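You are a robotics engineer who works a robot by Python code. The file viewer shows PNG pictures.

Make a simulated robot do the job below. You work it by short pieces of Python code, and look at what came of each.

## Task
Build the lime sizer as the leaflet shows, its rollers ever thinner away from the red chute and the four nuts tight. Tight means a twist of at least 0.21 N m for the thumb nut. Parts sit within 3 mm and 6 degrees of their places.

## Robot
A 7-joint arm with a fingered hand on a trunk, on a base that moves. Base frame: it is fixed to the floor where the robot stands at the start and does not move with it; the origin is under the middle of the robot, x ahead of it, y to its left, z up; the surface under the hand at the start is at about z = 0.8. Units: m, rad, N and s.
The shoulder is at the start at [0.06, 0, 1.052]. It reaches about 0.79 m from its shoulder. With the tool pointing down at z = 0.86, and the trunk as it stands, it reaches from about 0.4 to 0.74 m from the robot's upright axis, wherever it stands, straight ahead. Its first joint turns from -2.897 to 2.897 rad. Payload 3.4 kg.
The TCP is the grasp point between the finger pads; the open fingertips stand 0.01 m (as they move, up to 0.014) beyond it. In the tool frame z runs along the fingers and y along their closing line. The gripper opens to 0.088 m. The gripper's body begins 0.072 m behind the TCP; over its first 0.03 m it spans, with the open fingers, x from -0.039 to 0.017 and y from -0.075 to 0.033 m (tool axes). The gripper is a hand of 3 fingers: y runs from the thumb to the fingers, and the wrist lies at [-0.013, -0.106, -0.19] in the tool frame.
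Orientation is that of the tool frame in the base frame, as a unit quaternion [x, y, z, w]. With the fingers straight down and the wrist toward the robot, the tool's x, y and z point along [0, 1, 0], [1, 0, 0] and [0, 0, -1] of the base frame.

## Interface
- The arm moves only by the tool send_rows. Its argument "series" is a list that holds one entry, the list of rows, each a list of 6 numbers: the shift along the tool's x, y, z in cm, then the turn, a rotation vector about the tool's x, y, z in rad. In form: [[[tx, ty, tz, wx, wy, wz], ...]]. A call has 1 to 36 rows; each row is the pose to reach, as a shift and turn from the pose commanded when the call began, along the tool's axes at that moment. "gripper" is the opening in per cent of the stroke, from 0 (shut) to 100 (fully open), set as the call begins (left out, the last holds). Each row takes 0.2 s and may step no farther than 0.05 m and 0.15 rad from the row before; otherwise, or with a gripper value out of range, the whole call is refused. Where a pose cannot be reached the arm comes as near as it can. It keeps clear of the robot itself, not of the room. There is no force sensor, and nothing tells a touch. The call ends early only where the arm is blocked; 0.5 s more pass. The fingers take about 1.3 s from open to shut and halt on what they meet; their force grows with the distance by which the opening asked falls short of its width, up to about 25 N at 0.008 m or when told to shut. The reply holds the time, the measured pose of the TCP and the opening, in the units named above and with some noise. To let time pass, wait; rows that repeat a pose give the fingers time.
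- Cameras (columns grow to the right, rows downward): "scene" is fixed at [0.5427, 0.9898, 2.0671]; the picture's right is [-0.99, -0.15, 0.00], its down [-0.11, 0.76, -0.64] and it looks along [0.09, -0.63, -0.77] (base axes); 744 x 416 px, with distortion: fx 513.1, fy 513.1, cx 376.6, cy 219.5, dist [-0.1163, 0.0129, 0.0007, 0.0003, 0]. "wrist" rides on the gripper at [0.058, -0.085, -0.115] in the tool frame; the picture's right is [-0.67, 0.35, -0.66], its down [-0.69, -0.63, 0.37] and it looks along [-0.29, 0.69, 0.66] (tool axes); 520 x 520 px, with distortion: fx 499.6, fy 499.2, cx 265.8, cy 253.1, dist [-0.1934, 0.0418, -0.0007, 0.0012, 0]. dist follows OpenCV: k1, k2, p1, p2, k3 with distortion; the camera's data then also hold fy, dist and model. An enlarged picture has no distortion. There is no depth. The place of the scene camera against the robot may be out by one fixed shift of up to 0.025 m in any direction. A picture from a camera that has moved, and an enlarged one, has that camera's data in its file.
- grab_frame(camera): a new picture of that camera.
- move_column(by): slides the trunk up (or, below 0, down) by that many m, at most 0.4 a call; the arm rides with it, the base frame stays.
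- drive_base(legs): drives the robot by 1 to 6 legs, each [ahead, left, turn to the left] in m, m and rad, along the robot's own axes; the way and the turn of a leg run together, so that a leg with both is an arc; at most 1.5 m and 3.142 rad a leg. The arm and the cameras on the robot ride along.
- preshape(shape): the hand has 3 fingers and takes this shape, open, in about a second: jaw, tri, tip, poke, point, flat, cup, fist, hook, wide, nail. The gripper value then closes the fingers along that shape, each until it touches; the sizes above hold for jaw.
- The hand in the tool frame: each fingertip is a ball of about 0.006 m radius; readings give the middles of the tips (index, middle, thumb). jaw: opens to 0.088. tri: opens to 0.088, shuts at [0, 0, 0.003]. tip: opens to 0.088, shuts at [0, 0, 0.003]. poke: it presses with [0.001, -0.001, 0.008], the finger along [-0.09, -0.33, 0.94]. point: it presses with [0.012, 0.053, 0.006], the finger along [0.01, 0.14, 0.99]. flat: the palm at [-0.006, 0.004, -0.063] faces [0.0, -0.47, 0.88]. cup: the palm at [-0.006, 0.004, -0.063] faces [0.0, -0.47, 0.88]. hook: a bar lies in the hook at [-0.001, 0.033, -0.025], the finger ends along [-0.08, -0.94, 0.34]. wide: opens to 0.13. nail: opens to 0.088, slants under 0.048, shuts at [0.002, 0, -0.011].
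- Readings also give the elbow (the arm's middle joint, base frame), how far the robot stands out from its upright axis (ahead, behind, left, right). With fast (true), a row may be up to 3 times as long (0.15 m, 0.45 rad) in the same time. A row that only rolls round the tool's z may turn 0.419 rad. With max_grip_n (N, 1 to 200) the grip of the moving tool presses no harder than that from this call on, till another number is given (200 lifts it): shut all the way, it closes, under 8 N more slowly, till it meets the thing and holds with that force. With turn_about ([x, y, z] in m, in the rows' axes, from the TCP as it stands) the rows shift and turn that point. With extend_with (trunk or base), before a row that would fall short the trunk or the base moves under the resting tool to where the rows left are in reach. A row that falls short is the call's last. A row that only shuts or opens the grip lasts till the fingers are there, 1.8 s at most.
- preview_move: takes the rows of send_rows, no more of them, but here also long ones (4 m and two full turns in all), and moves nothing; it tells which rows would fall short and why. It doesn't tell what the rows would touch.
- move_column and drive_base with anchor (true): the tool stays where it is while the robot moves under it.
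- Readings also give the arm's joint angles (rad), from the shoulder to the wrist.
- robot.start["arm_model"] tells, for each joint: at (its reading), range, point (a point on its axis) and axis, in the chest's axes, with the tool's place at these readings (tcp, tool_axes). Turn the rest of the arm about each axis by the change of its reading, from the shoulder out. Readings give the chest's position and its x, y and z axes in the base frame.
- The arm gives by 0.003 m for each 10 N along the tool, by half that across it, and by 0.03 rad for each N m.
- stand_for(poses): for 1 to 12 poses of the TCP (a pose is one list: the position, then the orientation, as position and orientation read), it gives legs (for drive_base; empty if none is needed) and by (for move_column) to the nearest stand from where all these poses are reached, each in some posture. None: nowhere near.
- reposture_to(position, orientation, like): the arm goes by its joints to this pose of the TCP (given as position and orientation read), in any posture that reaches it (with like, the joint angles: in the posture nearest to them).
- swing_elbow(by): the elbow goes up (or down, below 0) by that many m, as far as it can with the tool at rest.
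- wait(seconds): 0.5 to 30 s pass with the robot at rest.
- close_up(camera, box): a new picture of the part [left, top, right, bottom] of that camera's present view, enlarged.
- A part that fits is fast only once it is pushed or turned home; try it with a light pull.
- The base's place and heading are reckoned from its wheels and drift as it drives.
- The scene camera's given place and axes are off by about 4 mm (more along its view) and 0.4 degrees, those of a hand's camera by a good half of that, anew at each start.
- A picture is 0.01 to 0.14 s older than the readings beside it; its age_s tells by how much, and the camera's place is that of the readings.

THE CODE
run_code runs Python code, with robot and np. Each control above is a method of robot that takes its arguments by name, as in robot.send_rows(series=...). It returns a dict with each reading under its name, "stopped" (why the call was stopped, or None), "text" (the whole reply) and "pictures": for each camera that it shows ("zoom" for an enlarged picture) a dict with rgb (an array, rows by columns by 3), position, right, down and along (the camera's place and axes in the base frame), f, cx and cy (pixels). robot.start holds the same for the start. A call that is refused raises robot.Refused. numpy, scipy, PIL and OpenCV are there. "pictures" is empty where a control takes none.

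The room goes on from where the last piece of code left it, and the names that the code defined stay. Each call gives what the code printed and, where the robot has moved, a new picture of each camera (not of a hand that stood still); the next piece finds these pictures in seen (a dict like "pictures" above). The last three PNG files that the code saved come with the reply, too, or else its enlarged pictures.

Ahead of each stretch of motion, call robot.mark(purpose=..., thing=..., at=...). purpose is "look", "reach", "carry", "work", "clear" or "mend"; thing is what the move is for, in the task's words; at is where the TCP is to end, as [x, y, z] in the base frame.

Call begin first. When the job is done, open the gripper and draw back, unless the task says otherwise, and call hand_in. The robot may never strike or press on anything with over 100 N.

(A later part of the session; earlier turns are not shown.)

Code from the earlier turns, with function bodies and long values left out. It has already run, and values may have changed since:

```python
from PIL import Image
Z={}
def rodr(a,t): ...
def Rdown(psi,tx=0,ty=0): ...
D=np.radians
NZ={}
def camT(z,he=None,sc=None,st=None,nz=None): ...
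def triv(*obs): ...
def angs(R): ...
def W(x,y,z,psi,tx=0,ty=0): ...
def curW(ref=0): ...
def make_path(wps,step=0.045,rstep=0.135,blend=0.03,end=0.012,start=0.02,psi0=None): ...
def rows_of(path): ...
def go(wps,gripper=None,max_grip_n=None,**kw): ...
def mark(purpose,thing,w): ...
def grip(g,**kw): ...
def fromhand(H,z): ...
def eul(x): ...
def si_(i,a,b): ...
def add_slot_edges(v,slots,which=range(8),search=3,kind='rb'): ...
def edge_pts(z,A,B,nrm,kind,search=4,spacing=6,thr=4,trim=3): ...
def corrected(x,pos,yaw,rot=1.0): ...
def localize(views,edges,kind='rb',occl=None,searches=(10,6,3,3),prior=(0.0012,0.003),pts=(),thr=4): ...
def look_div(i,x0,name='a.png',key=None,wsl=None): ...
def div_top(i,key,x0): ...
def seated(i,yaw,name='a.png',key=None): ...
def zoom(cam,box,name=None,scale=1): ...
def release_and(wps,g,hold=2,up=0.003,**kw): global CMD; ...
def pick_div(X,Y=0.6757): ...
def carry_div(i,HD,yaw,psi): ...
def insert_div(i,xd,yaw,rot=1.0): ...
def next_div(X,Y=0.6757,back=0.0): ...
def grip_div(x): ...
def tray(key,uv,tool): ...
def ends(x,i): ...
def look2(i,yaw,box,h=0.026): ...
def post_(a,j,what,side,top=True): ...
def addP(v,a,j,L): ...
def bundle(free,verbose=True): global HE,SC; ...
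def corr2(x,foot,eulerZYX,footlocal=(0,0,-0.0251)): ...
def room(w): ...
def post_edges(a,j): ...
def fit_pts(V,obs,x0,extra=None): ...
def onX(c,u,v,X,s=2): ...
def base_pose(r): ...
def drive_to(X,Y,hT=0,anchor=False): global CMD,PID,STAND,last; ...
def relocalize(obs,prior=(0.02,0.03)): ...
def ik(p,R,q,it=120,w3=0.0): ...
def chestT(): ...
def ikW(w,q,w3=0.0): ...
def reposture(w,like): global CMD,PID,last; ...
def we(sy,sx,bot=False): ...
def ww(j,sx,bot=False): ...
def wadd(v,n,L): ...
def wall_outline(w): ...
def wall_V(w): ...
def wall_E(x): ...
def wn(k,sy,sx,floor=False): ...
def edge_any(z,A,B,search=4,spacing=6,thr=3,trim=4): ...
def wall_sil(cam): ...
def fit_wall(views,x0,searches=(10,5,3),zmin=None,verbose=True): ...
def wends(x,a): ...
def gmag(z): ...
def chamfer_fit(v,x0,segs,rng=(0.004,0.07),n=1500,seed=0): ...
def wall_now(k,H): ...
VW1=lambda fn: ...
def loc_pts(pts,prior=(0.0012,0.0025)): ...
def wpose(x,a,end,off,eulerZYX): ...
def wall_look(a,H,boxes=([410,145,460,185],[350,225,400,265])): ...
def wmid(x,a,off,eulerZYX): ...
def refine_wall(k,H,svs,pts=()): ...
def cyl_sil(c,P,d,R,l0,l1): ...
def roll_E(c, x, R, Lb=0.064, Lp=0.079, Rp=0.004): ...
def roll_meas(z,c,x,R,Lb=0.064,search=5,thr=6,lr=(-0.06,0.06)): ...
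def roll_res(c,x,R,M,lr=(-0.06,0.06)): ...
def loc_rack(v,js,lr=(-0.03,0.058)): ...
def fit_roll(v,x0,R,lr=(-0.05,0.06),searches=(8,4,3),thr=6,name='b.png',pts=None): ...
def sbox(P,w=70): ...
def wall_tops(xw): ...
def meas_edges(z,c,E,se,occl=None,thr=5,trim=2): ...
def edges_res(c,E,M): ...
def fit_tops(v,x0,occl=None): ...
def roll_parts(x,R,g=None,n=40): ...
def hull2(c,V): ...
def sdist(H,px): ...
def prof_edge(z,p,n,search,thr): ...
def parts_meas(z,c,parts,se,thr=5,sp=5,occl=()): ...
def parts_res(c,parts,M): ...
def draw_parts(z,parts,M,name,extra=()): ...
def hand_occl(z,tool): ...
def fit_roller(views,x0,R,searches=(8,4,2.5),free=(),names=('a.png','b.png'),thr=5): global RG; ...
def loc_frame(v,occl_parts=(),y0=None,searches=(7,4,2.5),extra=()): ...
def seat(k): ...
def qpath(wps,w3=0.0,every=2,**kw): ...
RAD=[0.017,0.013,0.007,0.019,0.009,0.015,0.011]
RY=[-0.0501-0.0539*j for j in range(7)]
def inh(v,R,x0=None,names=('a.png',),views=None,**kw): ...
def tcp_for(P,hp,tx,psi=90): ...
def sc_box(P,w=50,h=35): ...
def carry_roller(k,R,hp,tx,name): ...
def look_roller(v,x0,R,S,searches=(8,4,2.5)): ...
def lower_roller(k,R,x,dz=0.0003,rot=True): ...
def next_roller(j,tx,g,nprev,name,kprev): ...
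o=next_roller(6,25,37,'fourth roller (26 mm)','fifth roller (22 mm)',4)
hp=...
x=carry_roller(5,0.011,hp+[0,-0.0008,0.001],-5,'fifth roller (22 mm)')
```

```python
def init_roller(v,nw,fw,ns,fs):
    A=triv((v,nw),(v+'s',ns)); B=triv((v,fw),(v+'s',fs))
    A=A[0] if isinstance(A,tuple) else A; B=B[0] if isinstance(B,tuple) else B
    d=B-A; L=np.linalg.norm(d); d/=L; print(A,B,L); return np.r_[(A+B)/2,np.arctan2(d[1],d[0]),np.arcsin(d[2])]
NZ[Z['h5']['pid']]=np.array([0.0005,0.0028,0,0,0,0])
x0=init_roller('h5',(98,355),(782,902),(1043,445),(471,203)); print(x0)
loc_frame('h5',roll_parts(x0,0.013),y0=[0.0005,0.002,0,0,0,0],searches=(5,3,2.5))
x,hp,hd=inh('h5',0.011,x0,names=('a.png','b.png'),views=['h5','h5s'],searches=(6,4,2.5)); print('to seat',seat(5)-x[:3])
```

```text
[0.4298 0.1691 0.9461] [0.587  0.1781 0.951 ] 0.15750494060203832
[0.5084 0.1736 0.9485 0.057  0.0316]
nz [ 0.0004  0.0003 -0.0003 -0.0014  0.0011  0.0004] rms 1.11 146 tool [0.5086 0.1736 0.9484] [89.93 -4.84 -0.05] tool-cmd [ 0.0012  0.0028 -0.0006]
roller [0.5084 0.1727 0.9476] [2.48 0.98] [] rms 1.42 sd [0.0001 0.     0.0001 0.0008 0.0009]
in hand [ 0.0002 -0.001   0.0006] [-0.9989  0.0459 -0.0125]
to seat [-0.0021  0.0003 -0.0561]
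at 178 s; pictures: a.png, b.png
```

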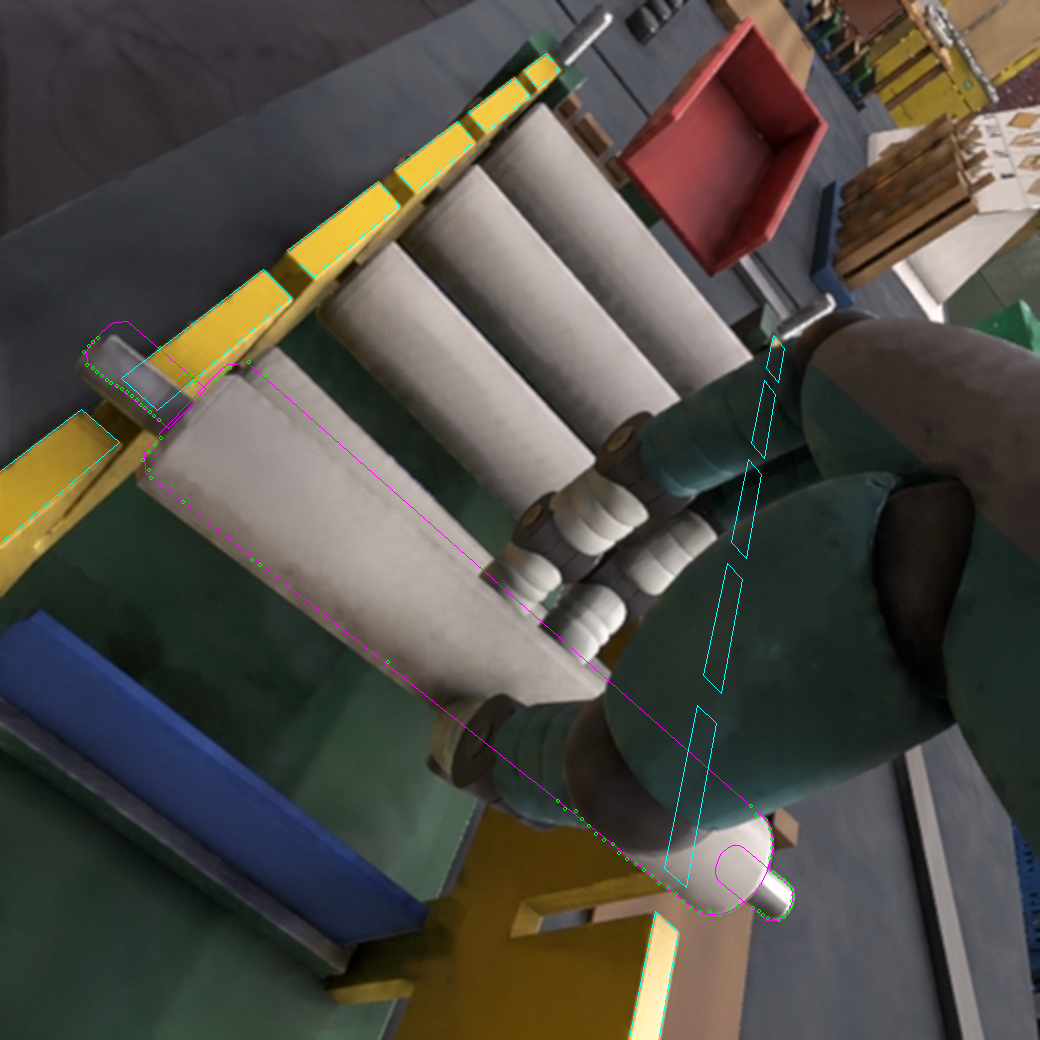

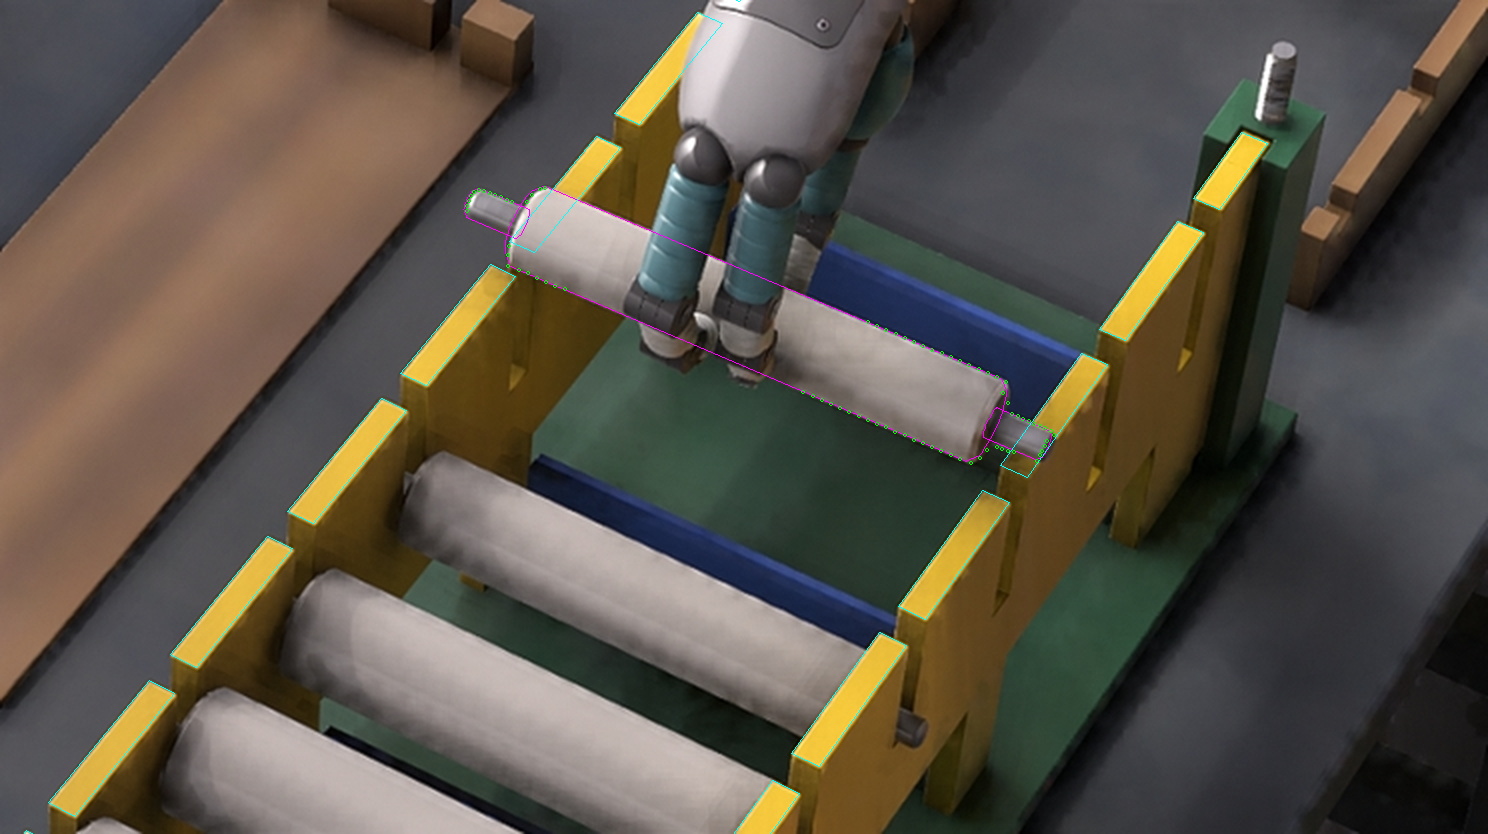

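```python
Z['h5b']=zoom('wrist',[0,0,520,520]); Z['h5bs']=zoom('scene',sc_box(seat(5)+[0,0,0.02]))
print(np.abs(Z['h5b']['rgb'].astype(int)-Z['h5']['rgb']).mean(), Z['h5b']['position'],Z['h5']['position'],Z['h5b']['pid'],Z['h5']['pid'])
x0=init_roller('h5',(98,355),(782,902),(1043,445),(471,203))
x,hp,hd=inh('h5b',0.011,x0,names=('a.png',),searches=(5,4,2.5))
draw_parts(Z['h5bs'],roll_parts(x,0.011),[],'b.png')
Image.fromarray(Z['h5b']['rgb']).resize((1040,1040),Image.LANCZOS).save('c.png')
```

```text
1.7399815088757395 [ 0.4387 -0.122   1.0557] [ 0.4387 -0.122   1.0557] 70 70
[0.4298 0.1677 0.9446] [0.5879 0.1766 0.9495] 0.1583883900101143
roller [0.5087 0.1717 0.9471] [3.48 1.37] [] rms 0.65 sd [0.0001 0.0002 0.0002 0.0033 0.0041]
in hand [-0.0001 -0.002   0.0011] [-0.9978  0.0637 -0.0177]
at 178 s; pictures: a.png, b.png, c.png
```

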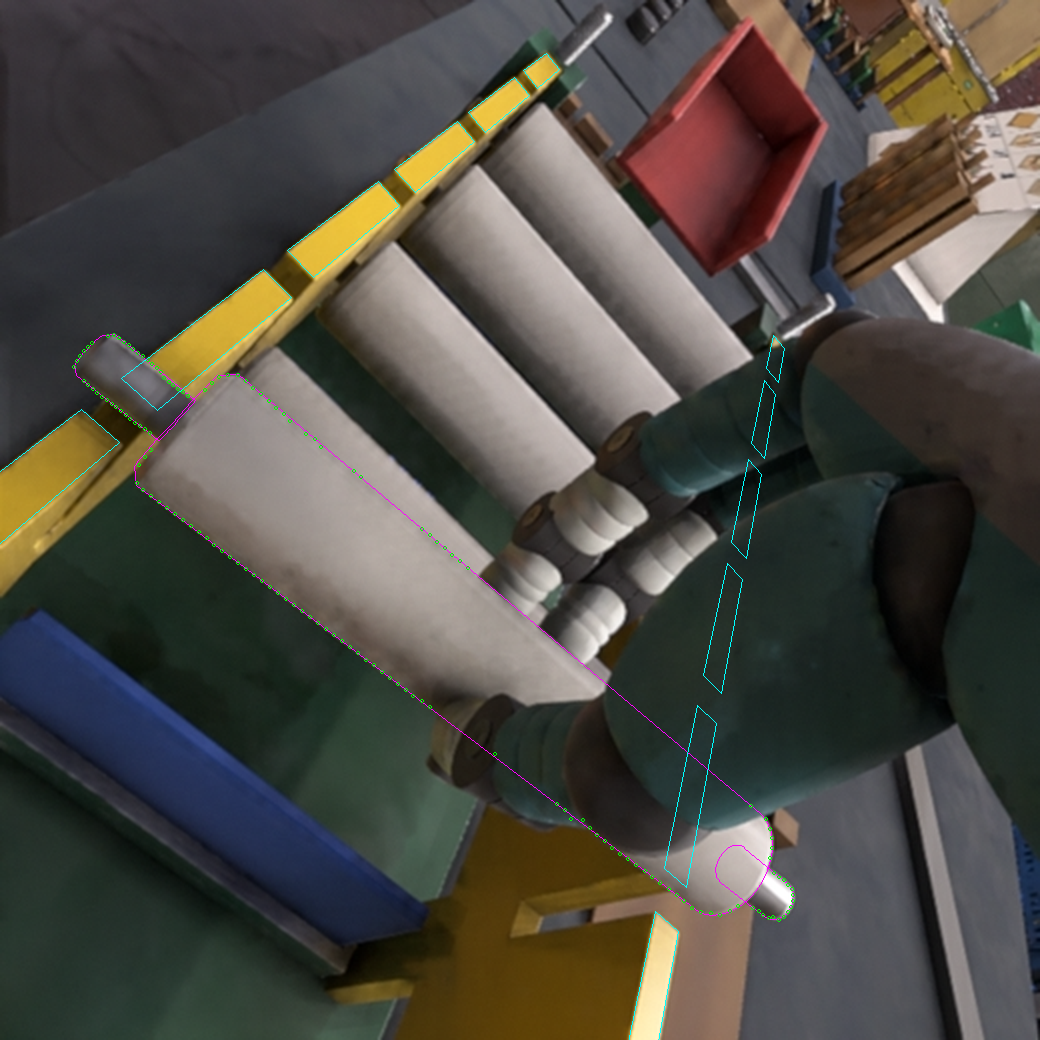

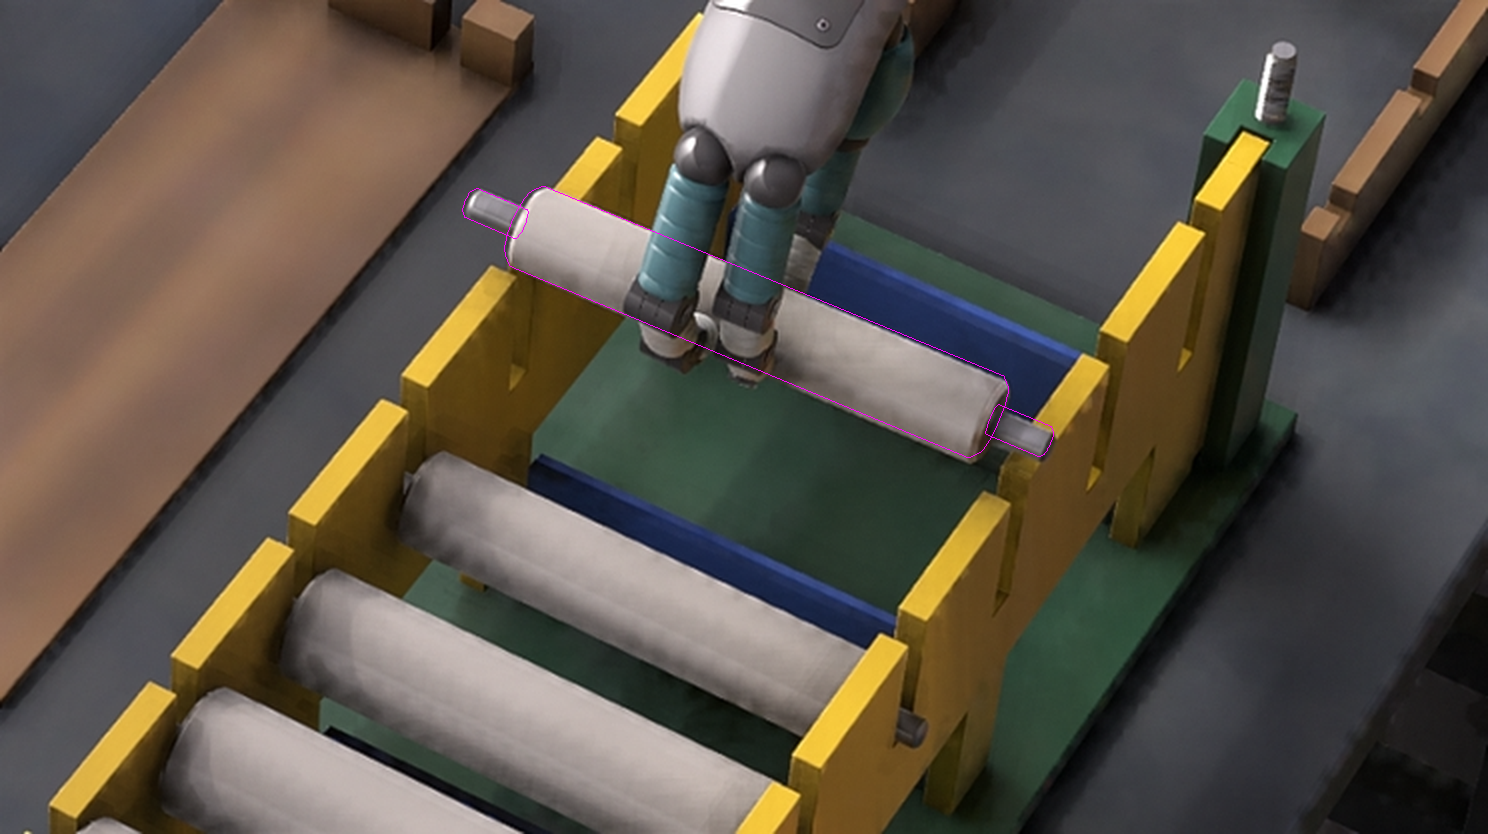

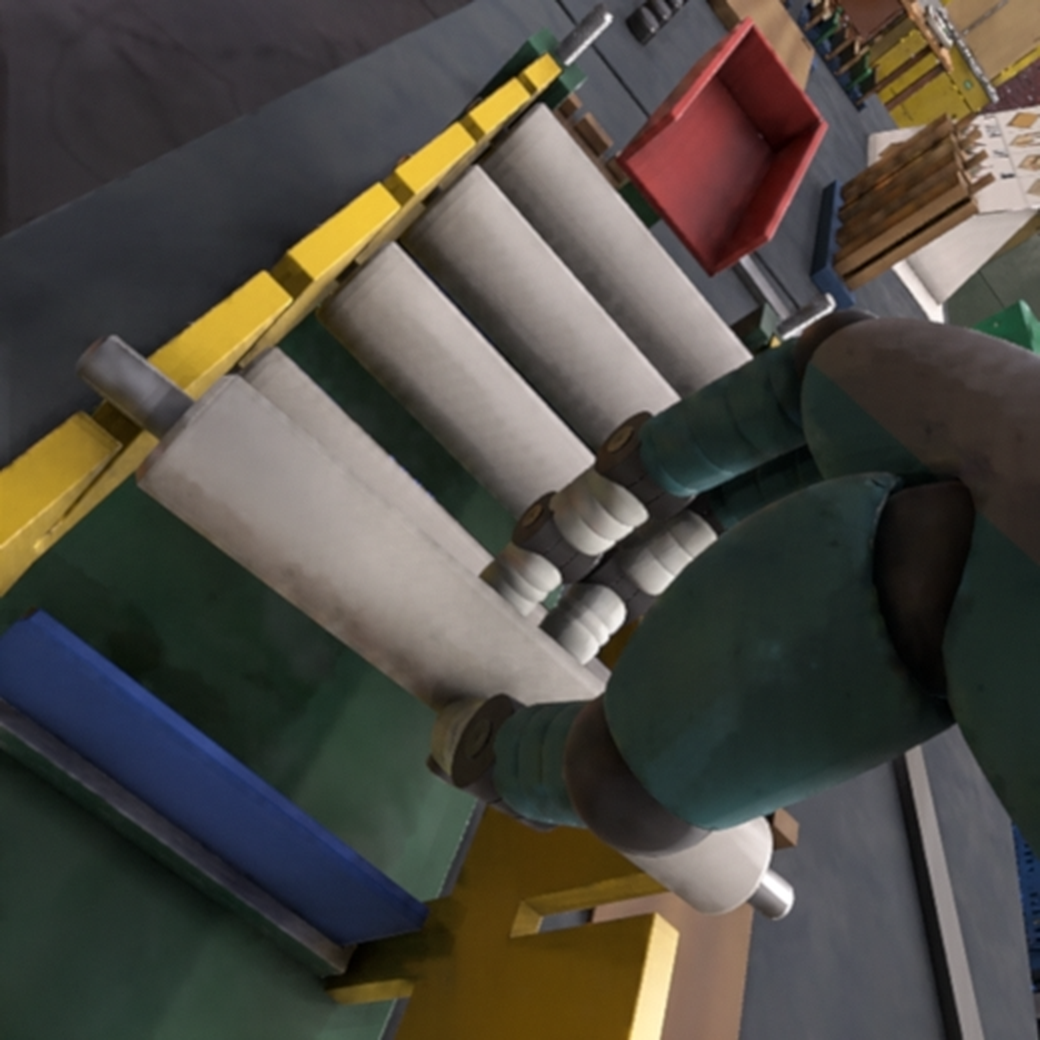

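```python
x,hp,hd=inh('h5b',0.011,x,names=(),views=['h5b','h5bs'],searches=(3,2.5))
def square_roller(k,R,x,zt):
    c0=curW(D(90)); S=seat(k); c1=c0.copy()
    Rc=rodr(np.array([0,0,1.]),-x[3])@rodr(np.array([0,1.,0]),x[4]); c1[3:]=angs(Rc@Rdown(*c0[3:])); print('turn',np.degrees(c1[3:]-c0[3:]))
    dl=np.r_[S[:2],zt]-x[:3]
    go([c1+[dl[0],dl[1],dl[2]*0.35,0,0,0],c1+np.r_[dl,0,0,0]],start=0.008,end=0.005,step=0.014,blend=0.003)
    return look_roller('m%d'%k,np.r_[S[:2],zt,0,0],R,S,searches=(5,3,2.5))
x[1]+=0.0003
x=square_roller(5,0.011,x,0.9385)
```

```text
roller [0.5084 0.172  0.9468] [3.16 1.76] [] rms 0.82 sd [0.0001 0.     0.     0.0006 0.0007]
in hand [ 0.0002 -0.0018  0.0015] [-0.998   0.0588 -0.0249]
turn [-3.2408  0.0016  1.7603]
2 rows
t 179.0 stopped None meas [0.5057 0.1721 0.9404] [86.77 -5.14  1.65] cmd [0.5053 0.1715 0.9407] [86.76 -5.    1.76] gap 0.0163 q [-0.063, 0.246, 0.075, 2.032, 0.911, 0.965, -1.951] trunk 0.066
cam in tool [ 0.0584 -0.0842 -0.1136] [ 0.0019 -0.0008 -0.0022]
nz [ 0.0011  0.0007  0.0012 -0.0002 -0.0046  0.0018] rms 1.38 142 tool [0.5067 0.1751 0.9404] [87.05 -5.16  1.35] tool-cmd [ 0.0014  0.0036 -0.0003]
roller [0.5061 0.1731 0.9393] [0.35 0.14] [] rms 0.77 sd [0.0001 0.     0.     0.0007 0.0007]
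in hand [ 0.0005 -0.0022  0.0009] [-0.9981  0.0586 -0.0208]
to seat [ 0.0002 -0.0001 -0.0478]
at 179 s; pictures: scene, wrist, a.png, b.png
```

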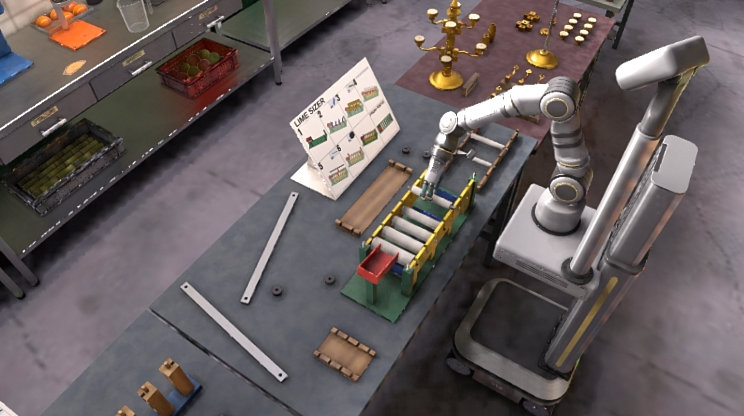

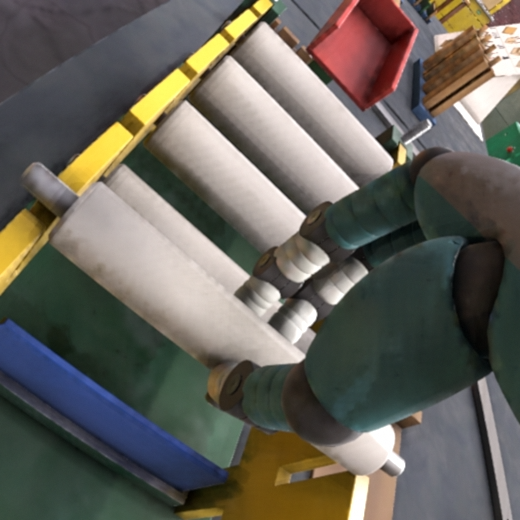

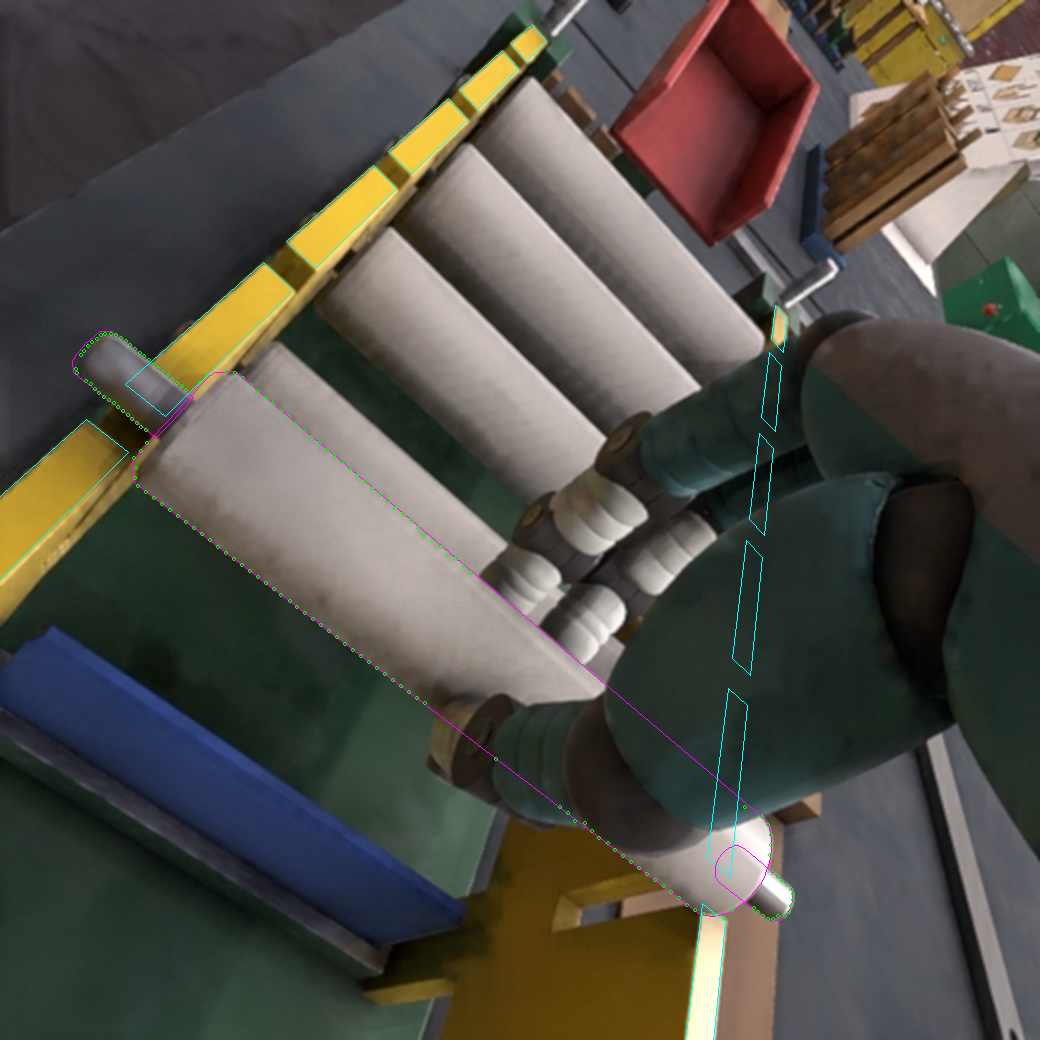

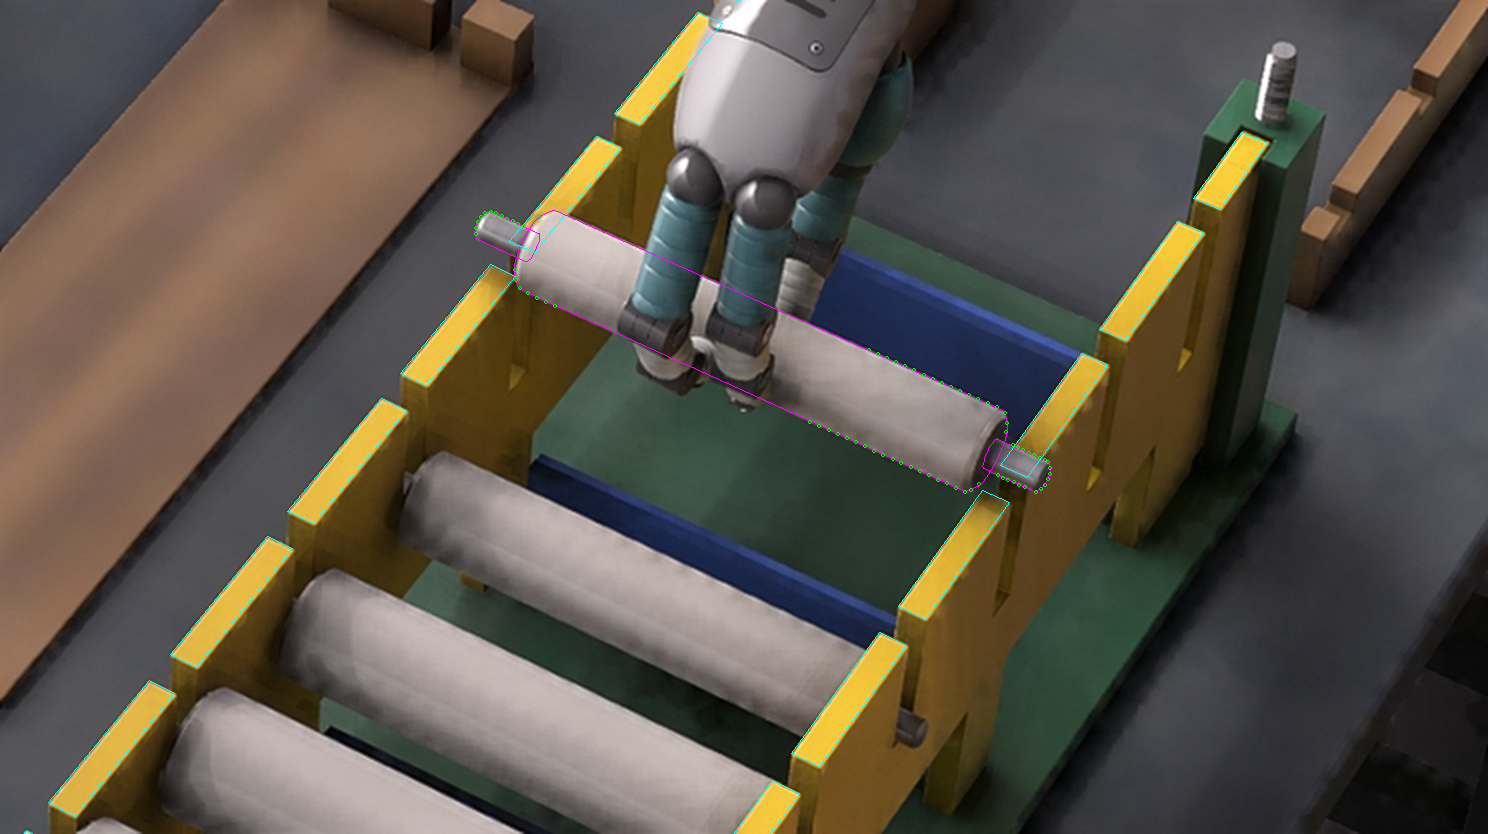

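```python
x=lower_roller(5,0.011,x,dz=0.0003)
```

```text
7 rows
t 180.8 stopped None meas [0.5052 0.1712 0.893 ] [86.88 -5.14  1.64] cmd [0.5055 0.1714 0.8932] [86.76 -5.    1.76] gap 0.0163 q [-0.101, 0.358, 0.031, 2.061, 1.004, 0.89, -2.105] trunk 0.066
cam in tool [ 0.0578 -0.0838 -0.1147] [ 0.0024  0.0002 -0.0028]
nz [ 0.0003  0.0006  0.001  -0.0014 -0.0014  0.0005] rms 0.94 191 tool [0.5062 0.1746 0.894 ] [87.1  -5.13  1.47] tool-cmd [0.0007 0.0031 0.0009]
roller [0.5048 0.1728 0.8927] [-0.24  0.58] [] rms 0.85 sd [0.0001 0.     0.0001 0.001  0.0012]
in hand [ 0.0013 -0.002   0.0012] [-0.9983  0.0483 -0.0316]
to seat [ 0.0016  0.0002 -0.0012]
at 181 s; pictures: scene, wrist, a.png, b.png
```

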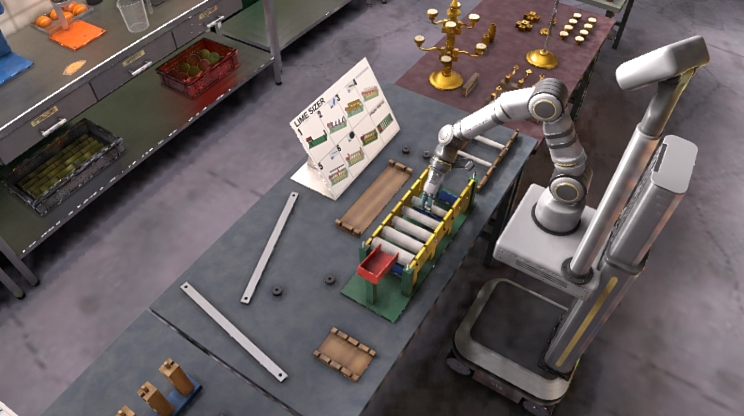

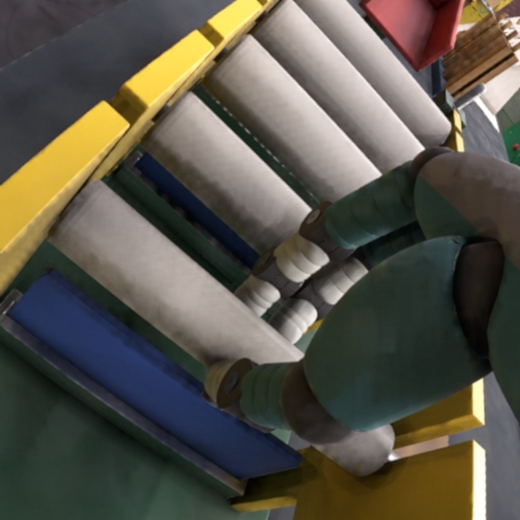

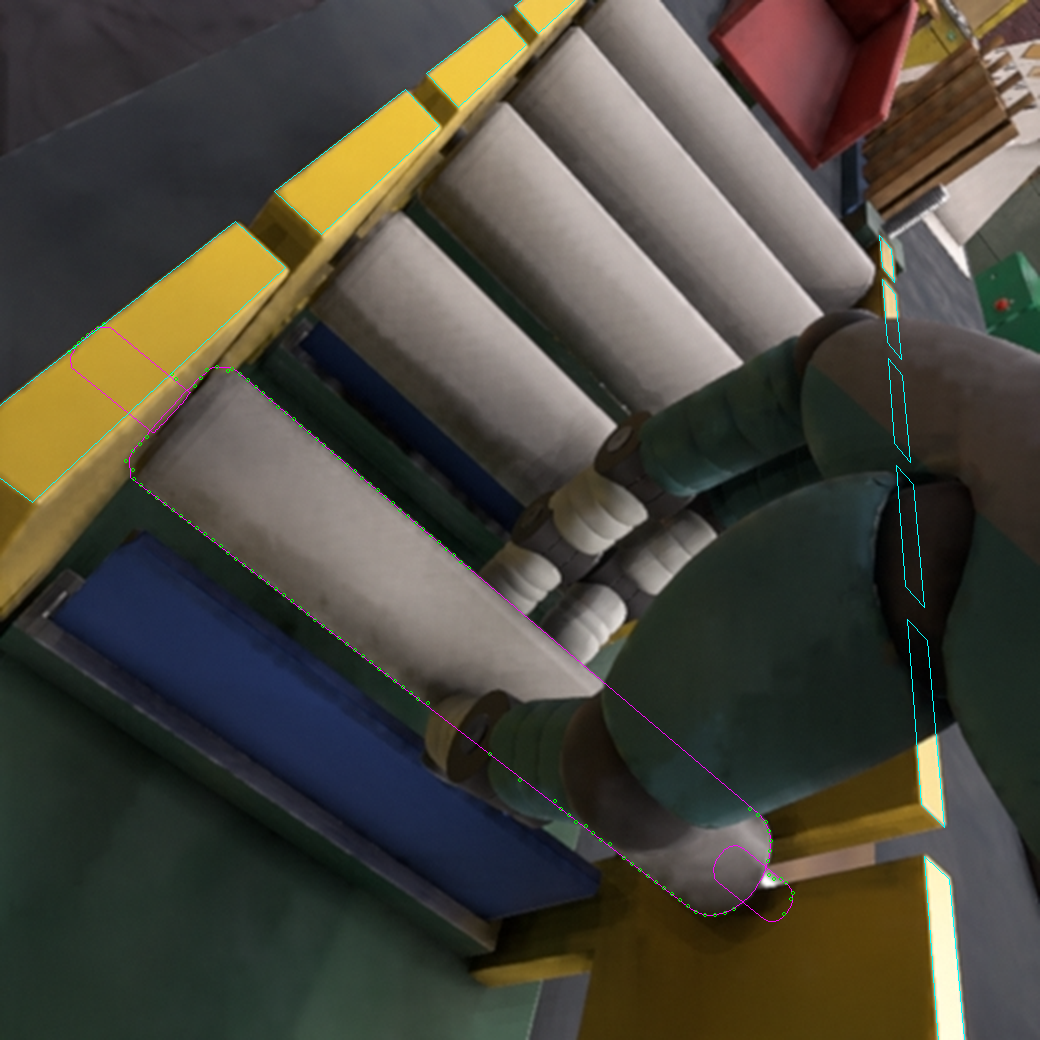

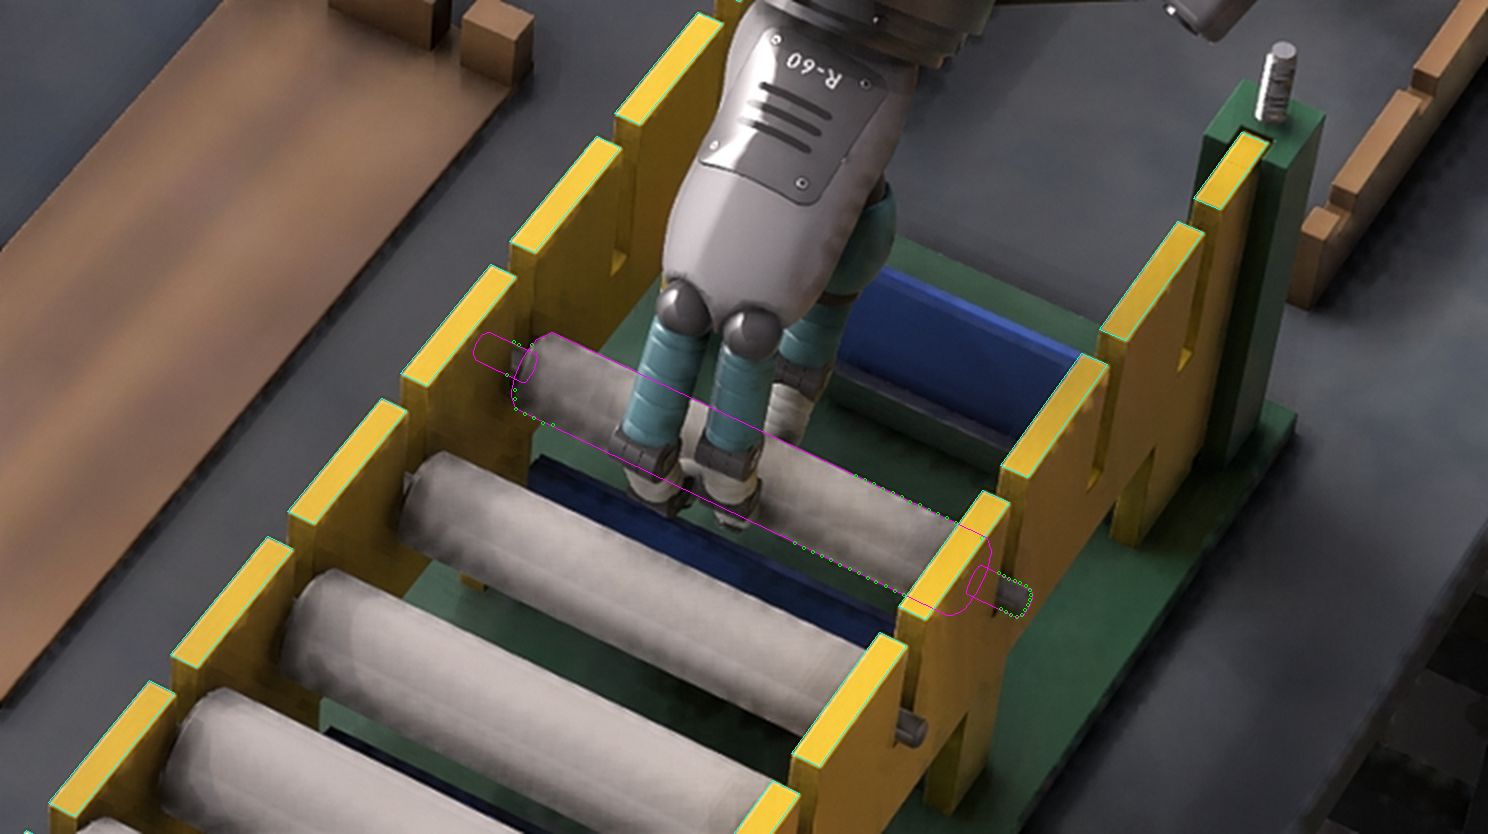

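```python
def next_roller(j,tx,g,nprev,name,kprev,F=9):
    c0=curW(D(90)); t0=np.degrees(c0[4]); zc=Rdown(*c0[3:])[:,2]
    wg=tcp_for(np.array([0.5055,RY[j]-0.0003,0.8305]),np.array([-0.0012,0,0.0012]),tx); zg=Rdown(*wg[3:])[:,2]
    w1=c0+np.r_[-zc*0.04,0,0,0]
    wps=[w1]
    if c0[1]>0.15: wps+=[W(0.506,w1[1]-0.04,0.96,90,t0*0.7),W(0.506,0.0,0.96,90,tx*0.2)]
    else: wps+=[W(0.506,w1[1]-0.04,0.95,90,t0*0.5),W(0.506,-0.02,0.945,90,tx*0.2)]
    wps+=[wg-np.r_[zg*0.06,0,0,0],wg]
    kw=dict(start=0.008,end=0.007,blend=[0.015,0.03,0.03,0.035],step=0.048)
    rows=rows_of(make_path(wps,**kw)); t=robot.preview_move(series=[rows])['text']
    if 'every row is in reach' not in t: print(t); return None
    mark('clear',nprev,w1); grip(g)
    mark('reach',name,wg); go(wps,**kw); grip(0,max_grip_n=F)
    v='g%d'%(kprev+1); Z[v]=zoom('wrist',[0,0,520,520])
    return inh(v,RAD[j])
o=next_roller(4,3,33,'fifth roller (22 mm)','sixth roller (18 mm)',5)
if o is not None: x,hp,hd=o
```

```text
t 182.1 stopped None meas [0.5052 0.171  0.8929] [86.88 -5.14  1.64] cmd [0.5055 0.1714 0.8932] [86.76 -5.    1.76] gap 0.0291 q [-0.101, 0.358, 0.031, 2.061, 1.004, 0.89, -2.105] trunk 0.066
17 rows
t 186.3 stopped None meas [ 0.5052 -0.2696  0.8309] [90.07  2.9  -0.17] cmd [ 0.5048 -0.2699  0.8317] [90.  3.  0.] gap 0.0295 q [0.62, 0.976, -0.307, 1.222, 0.632, 1.501, -2.646] trunk 0.066
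t 187.8 stopped None meas [ 0.5045 -0.2685  0.8309] [90.07  2.9  -0.17] cmd [ 0.5048 -0.2699  0.8317] [90.  3.  0.] gap 0.015 q [0.618, 0.97, -0.305, 1.227, 0.63, 1.497, -2.646] trunk 0.066
cam in tool [ 0.0584 -0.0842 -0.1148] [ 0.0002  0.0008 -0.0012]
roller [ 0.5053 -0.2671  0.8291] [ 0.27 -0.68] [] rms 0.89 sd [0.0001 0.0002 0.0003 0.0034 0.0048]
in hand [-0.0006 -0.0005  0.0016] [-0.9999  0.0036  0.016 ]
at 188 s; pictures: scene, wrist, a.png
```

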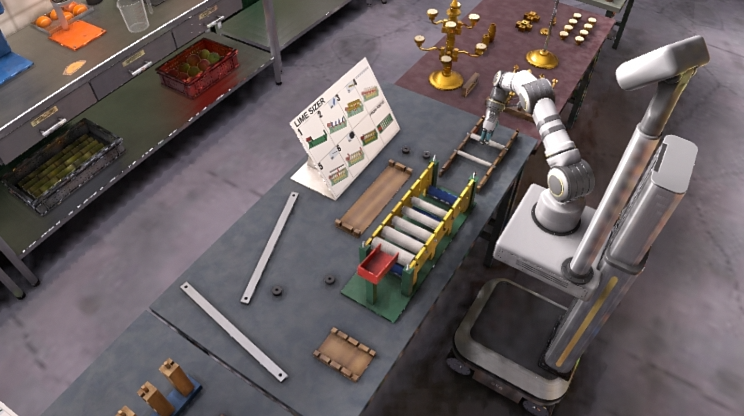

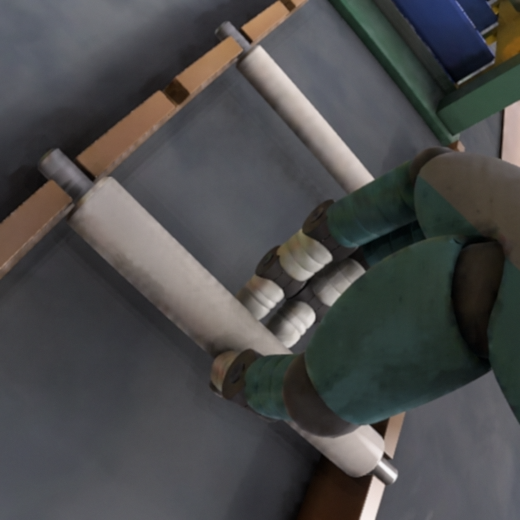

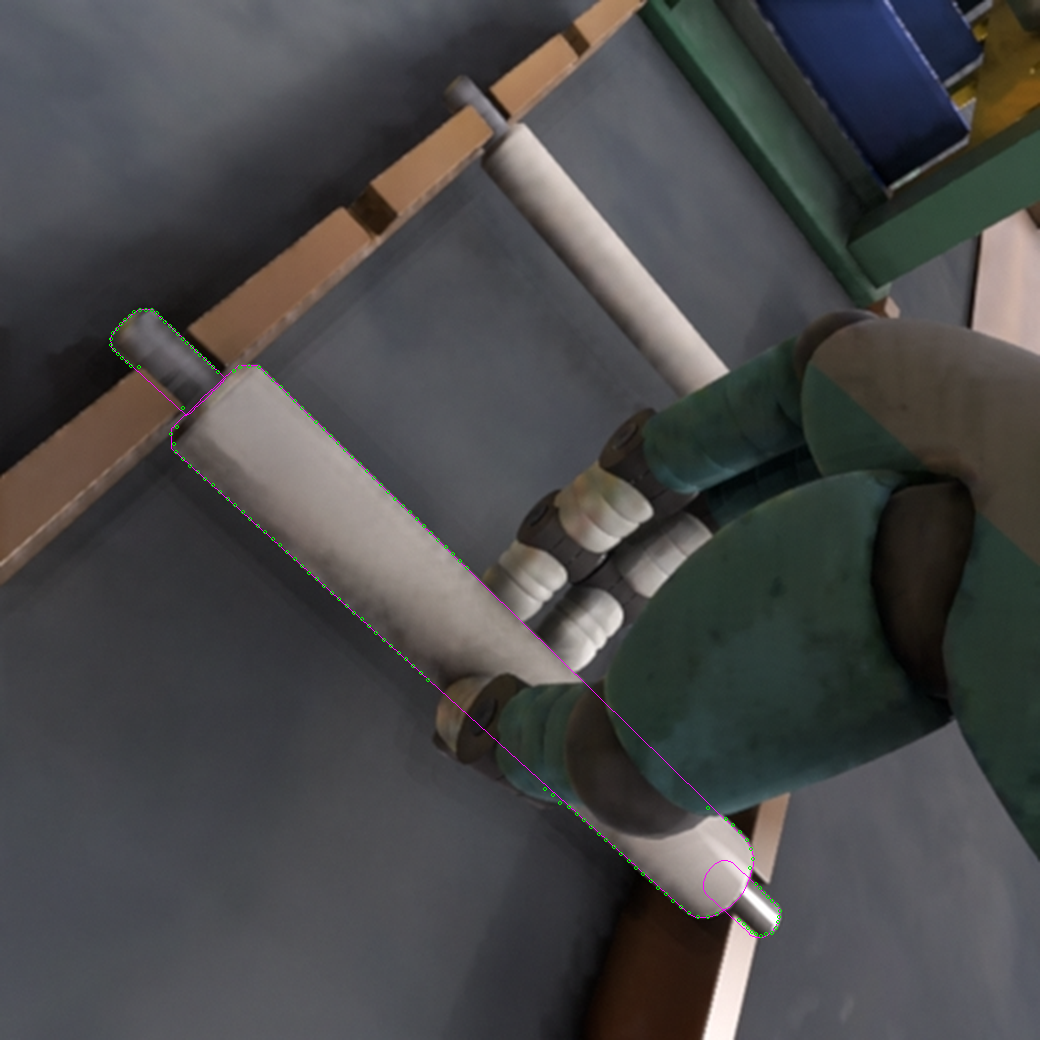

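```python
import io,contextlib
def best_start(v,x0,R):
    z=Z[v]; c=camT(z); best=None
    for yw in (0,3,-3,6,-6):
        for dy in (0,-0.002):
            xs=np.array(x0,float); xs[3]+=D(yw); xs[1]+=dy
            with contextlib.redirect_stdout(io.StringIO()): x=fit_roller([v],xs,R,searches=(6,4,2.5),names=())
            P=roll_parts(x,R); M=parts_meas(z,c,P,2.5); sc=sum((np.abs(sdist(hull2(c,V),px))<0.8).sum() for V,px in zip(P,M) if len(px))
            if best is None or sc>best[0]: best=(sc,x)
    print('start',best[0],best[1]); return best[1]
def look_roller(v,x0,R,S,searches=(4,3,2.5)):
    Z[v]=zoom('wrist',[0,0,520,520]); Z[v+'s']=zoom('scene',sc_box(S+[0,0,0.02]))
    loc_frame(v,roll_parts(x0,R+0.005),y0=[0.0005,0.0025,0,0,0,0],searches=(6,4,2.5))
    if v[0]=='h': x0=best_start(v,x0,R)
    x,hp,hd=inh(v,R,x0,names=('a.png','b.png'),views=[v,v+'s'],searches=(4,3,2.5)); print('to seat',S-x[:3]); return x
def carry_roller(k,R,hp,tx,name):
    c0=curW(D(90)); S=seat(k); wh=tcp_for(np.r_[S[:2],0.9314+R+0.006],hp,tx); zt=0.982; t0=np.degrees(c0[4])
    wps=[W(c0[0],c0[1],0.88,90,t0),W(0.506,-0.03,zt+0.003,90,t0*0.3),W(wh[0],min(wh[1]-0.003,0.075),zt+0.001,90,tx),wh]
    kw=dict(start=0.008,end=0.008,blend=[0.03,0.03,0.02],step=0.048)
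    rows=rows_of(make_path(wps,**kw)); t=robot.preview_move(series=[rows])['text']
    if 'every row is in reach' not in t: print(t); return None
    mark('carry',name,tcp_for(S,hp,tx)); go(wps,**kw)
    return look_roller('h%d'%k,np.r_[S[:2],0.9314+R+0.006,0,0],R,S)
x=carry_roller(6,0.009,hp+[0,-0.0008,0.0005],0,'sixth roller (18 mm)')
```

```text
15 rows
t 191.7 stopped None meas [0.5039 0.117  0.9485] [89.85  0.02  0.11] cmd [0.5062 0.1164 0.9485] [90. -0.  0.] gap 0.0143 q [-0.051, 0.197, -0.024, 2.03, 0.775, 1.051, -1.988] trunk 0.066
cam in tool [ 0.0583 -0.0831 -0.115 ] [ 0.0037  0.002  -0.0028]
nz [ 0.0008 -0.0003 -0.0002 -0.0015 -0.0007  0.0018] rms 1.2 159 tool [0.5049 0.1203 0.9487] [90.16 -0.06 -0.04] tool-cmd [-0.0013  0.0039  0.0001]
start 135 [ 0.5058  0.1198  0.9463 -0.0351  0.0182]
roller [0.5056 0.1201 0.9458] [-2.42  1.58] [] rms 0.71 sd [0.0001 0.     0.     0.0006 0.0007]
in hand [-0.0007 -0.0002  0.0028] [-0.9986 -0.0449 -0.0269]
to seat [ 0.0007 -0.001  -0.0591]
at 192 s; pictures: scene, wrist, a.png, b.png
```

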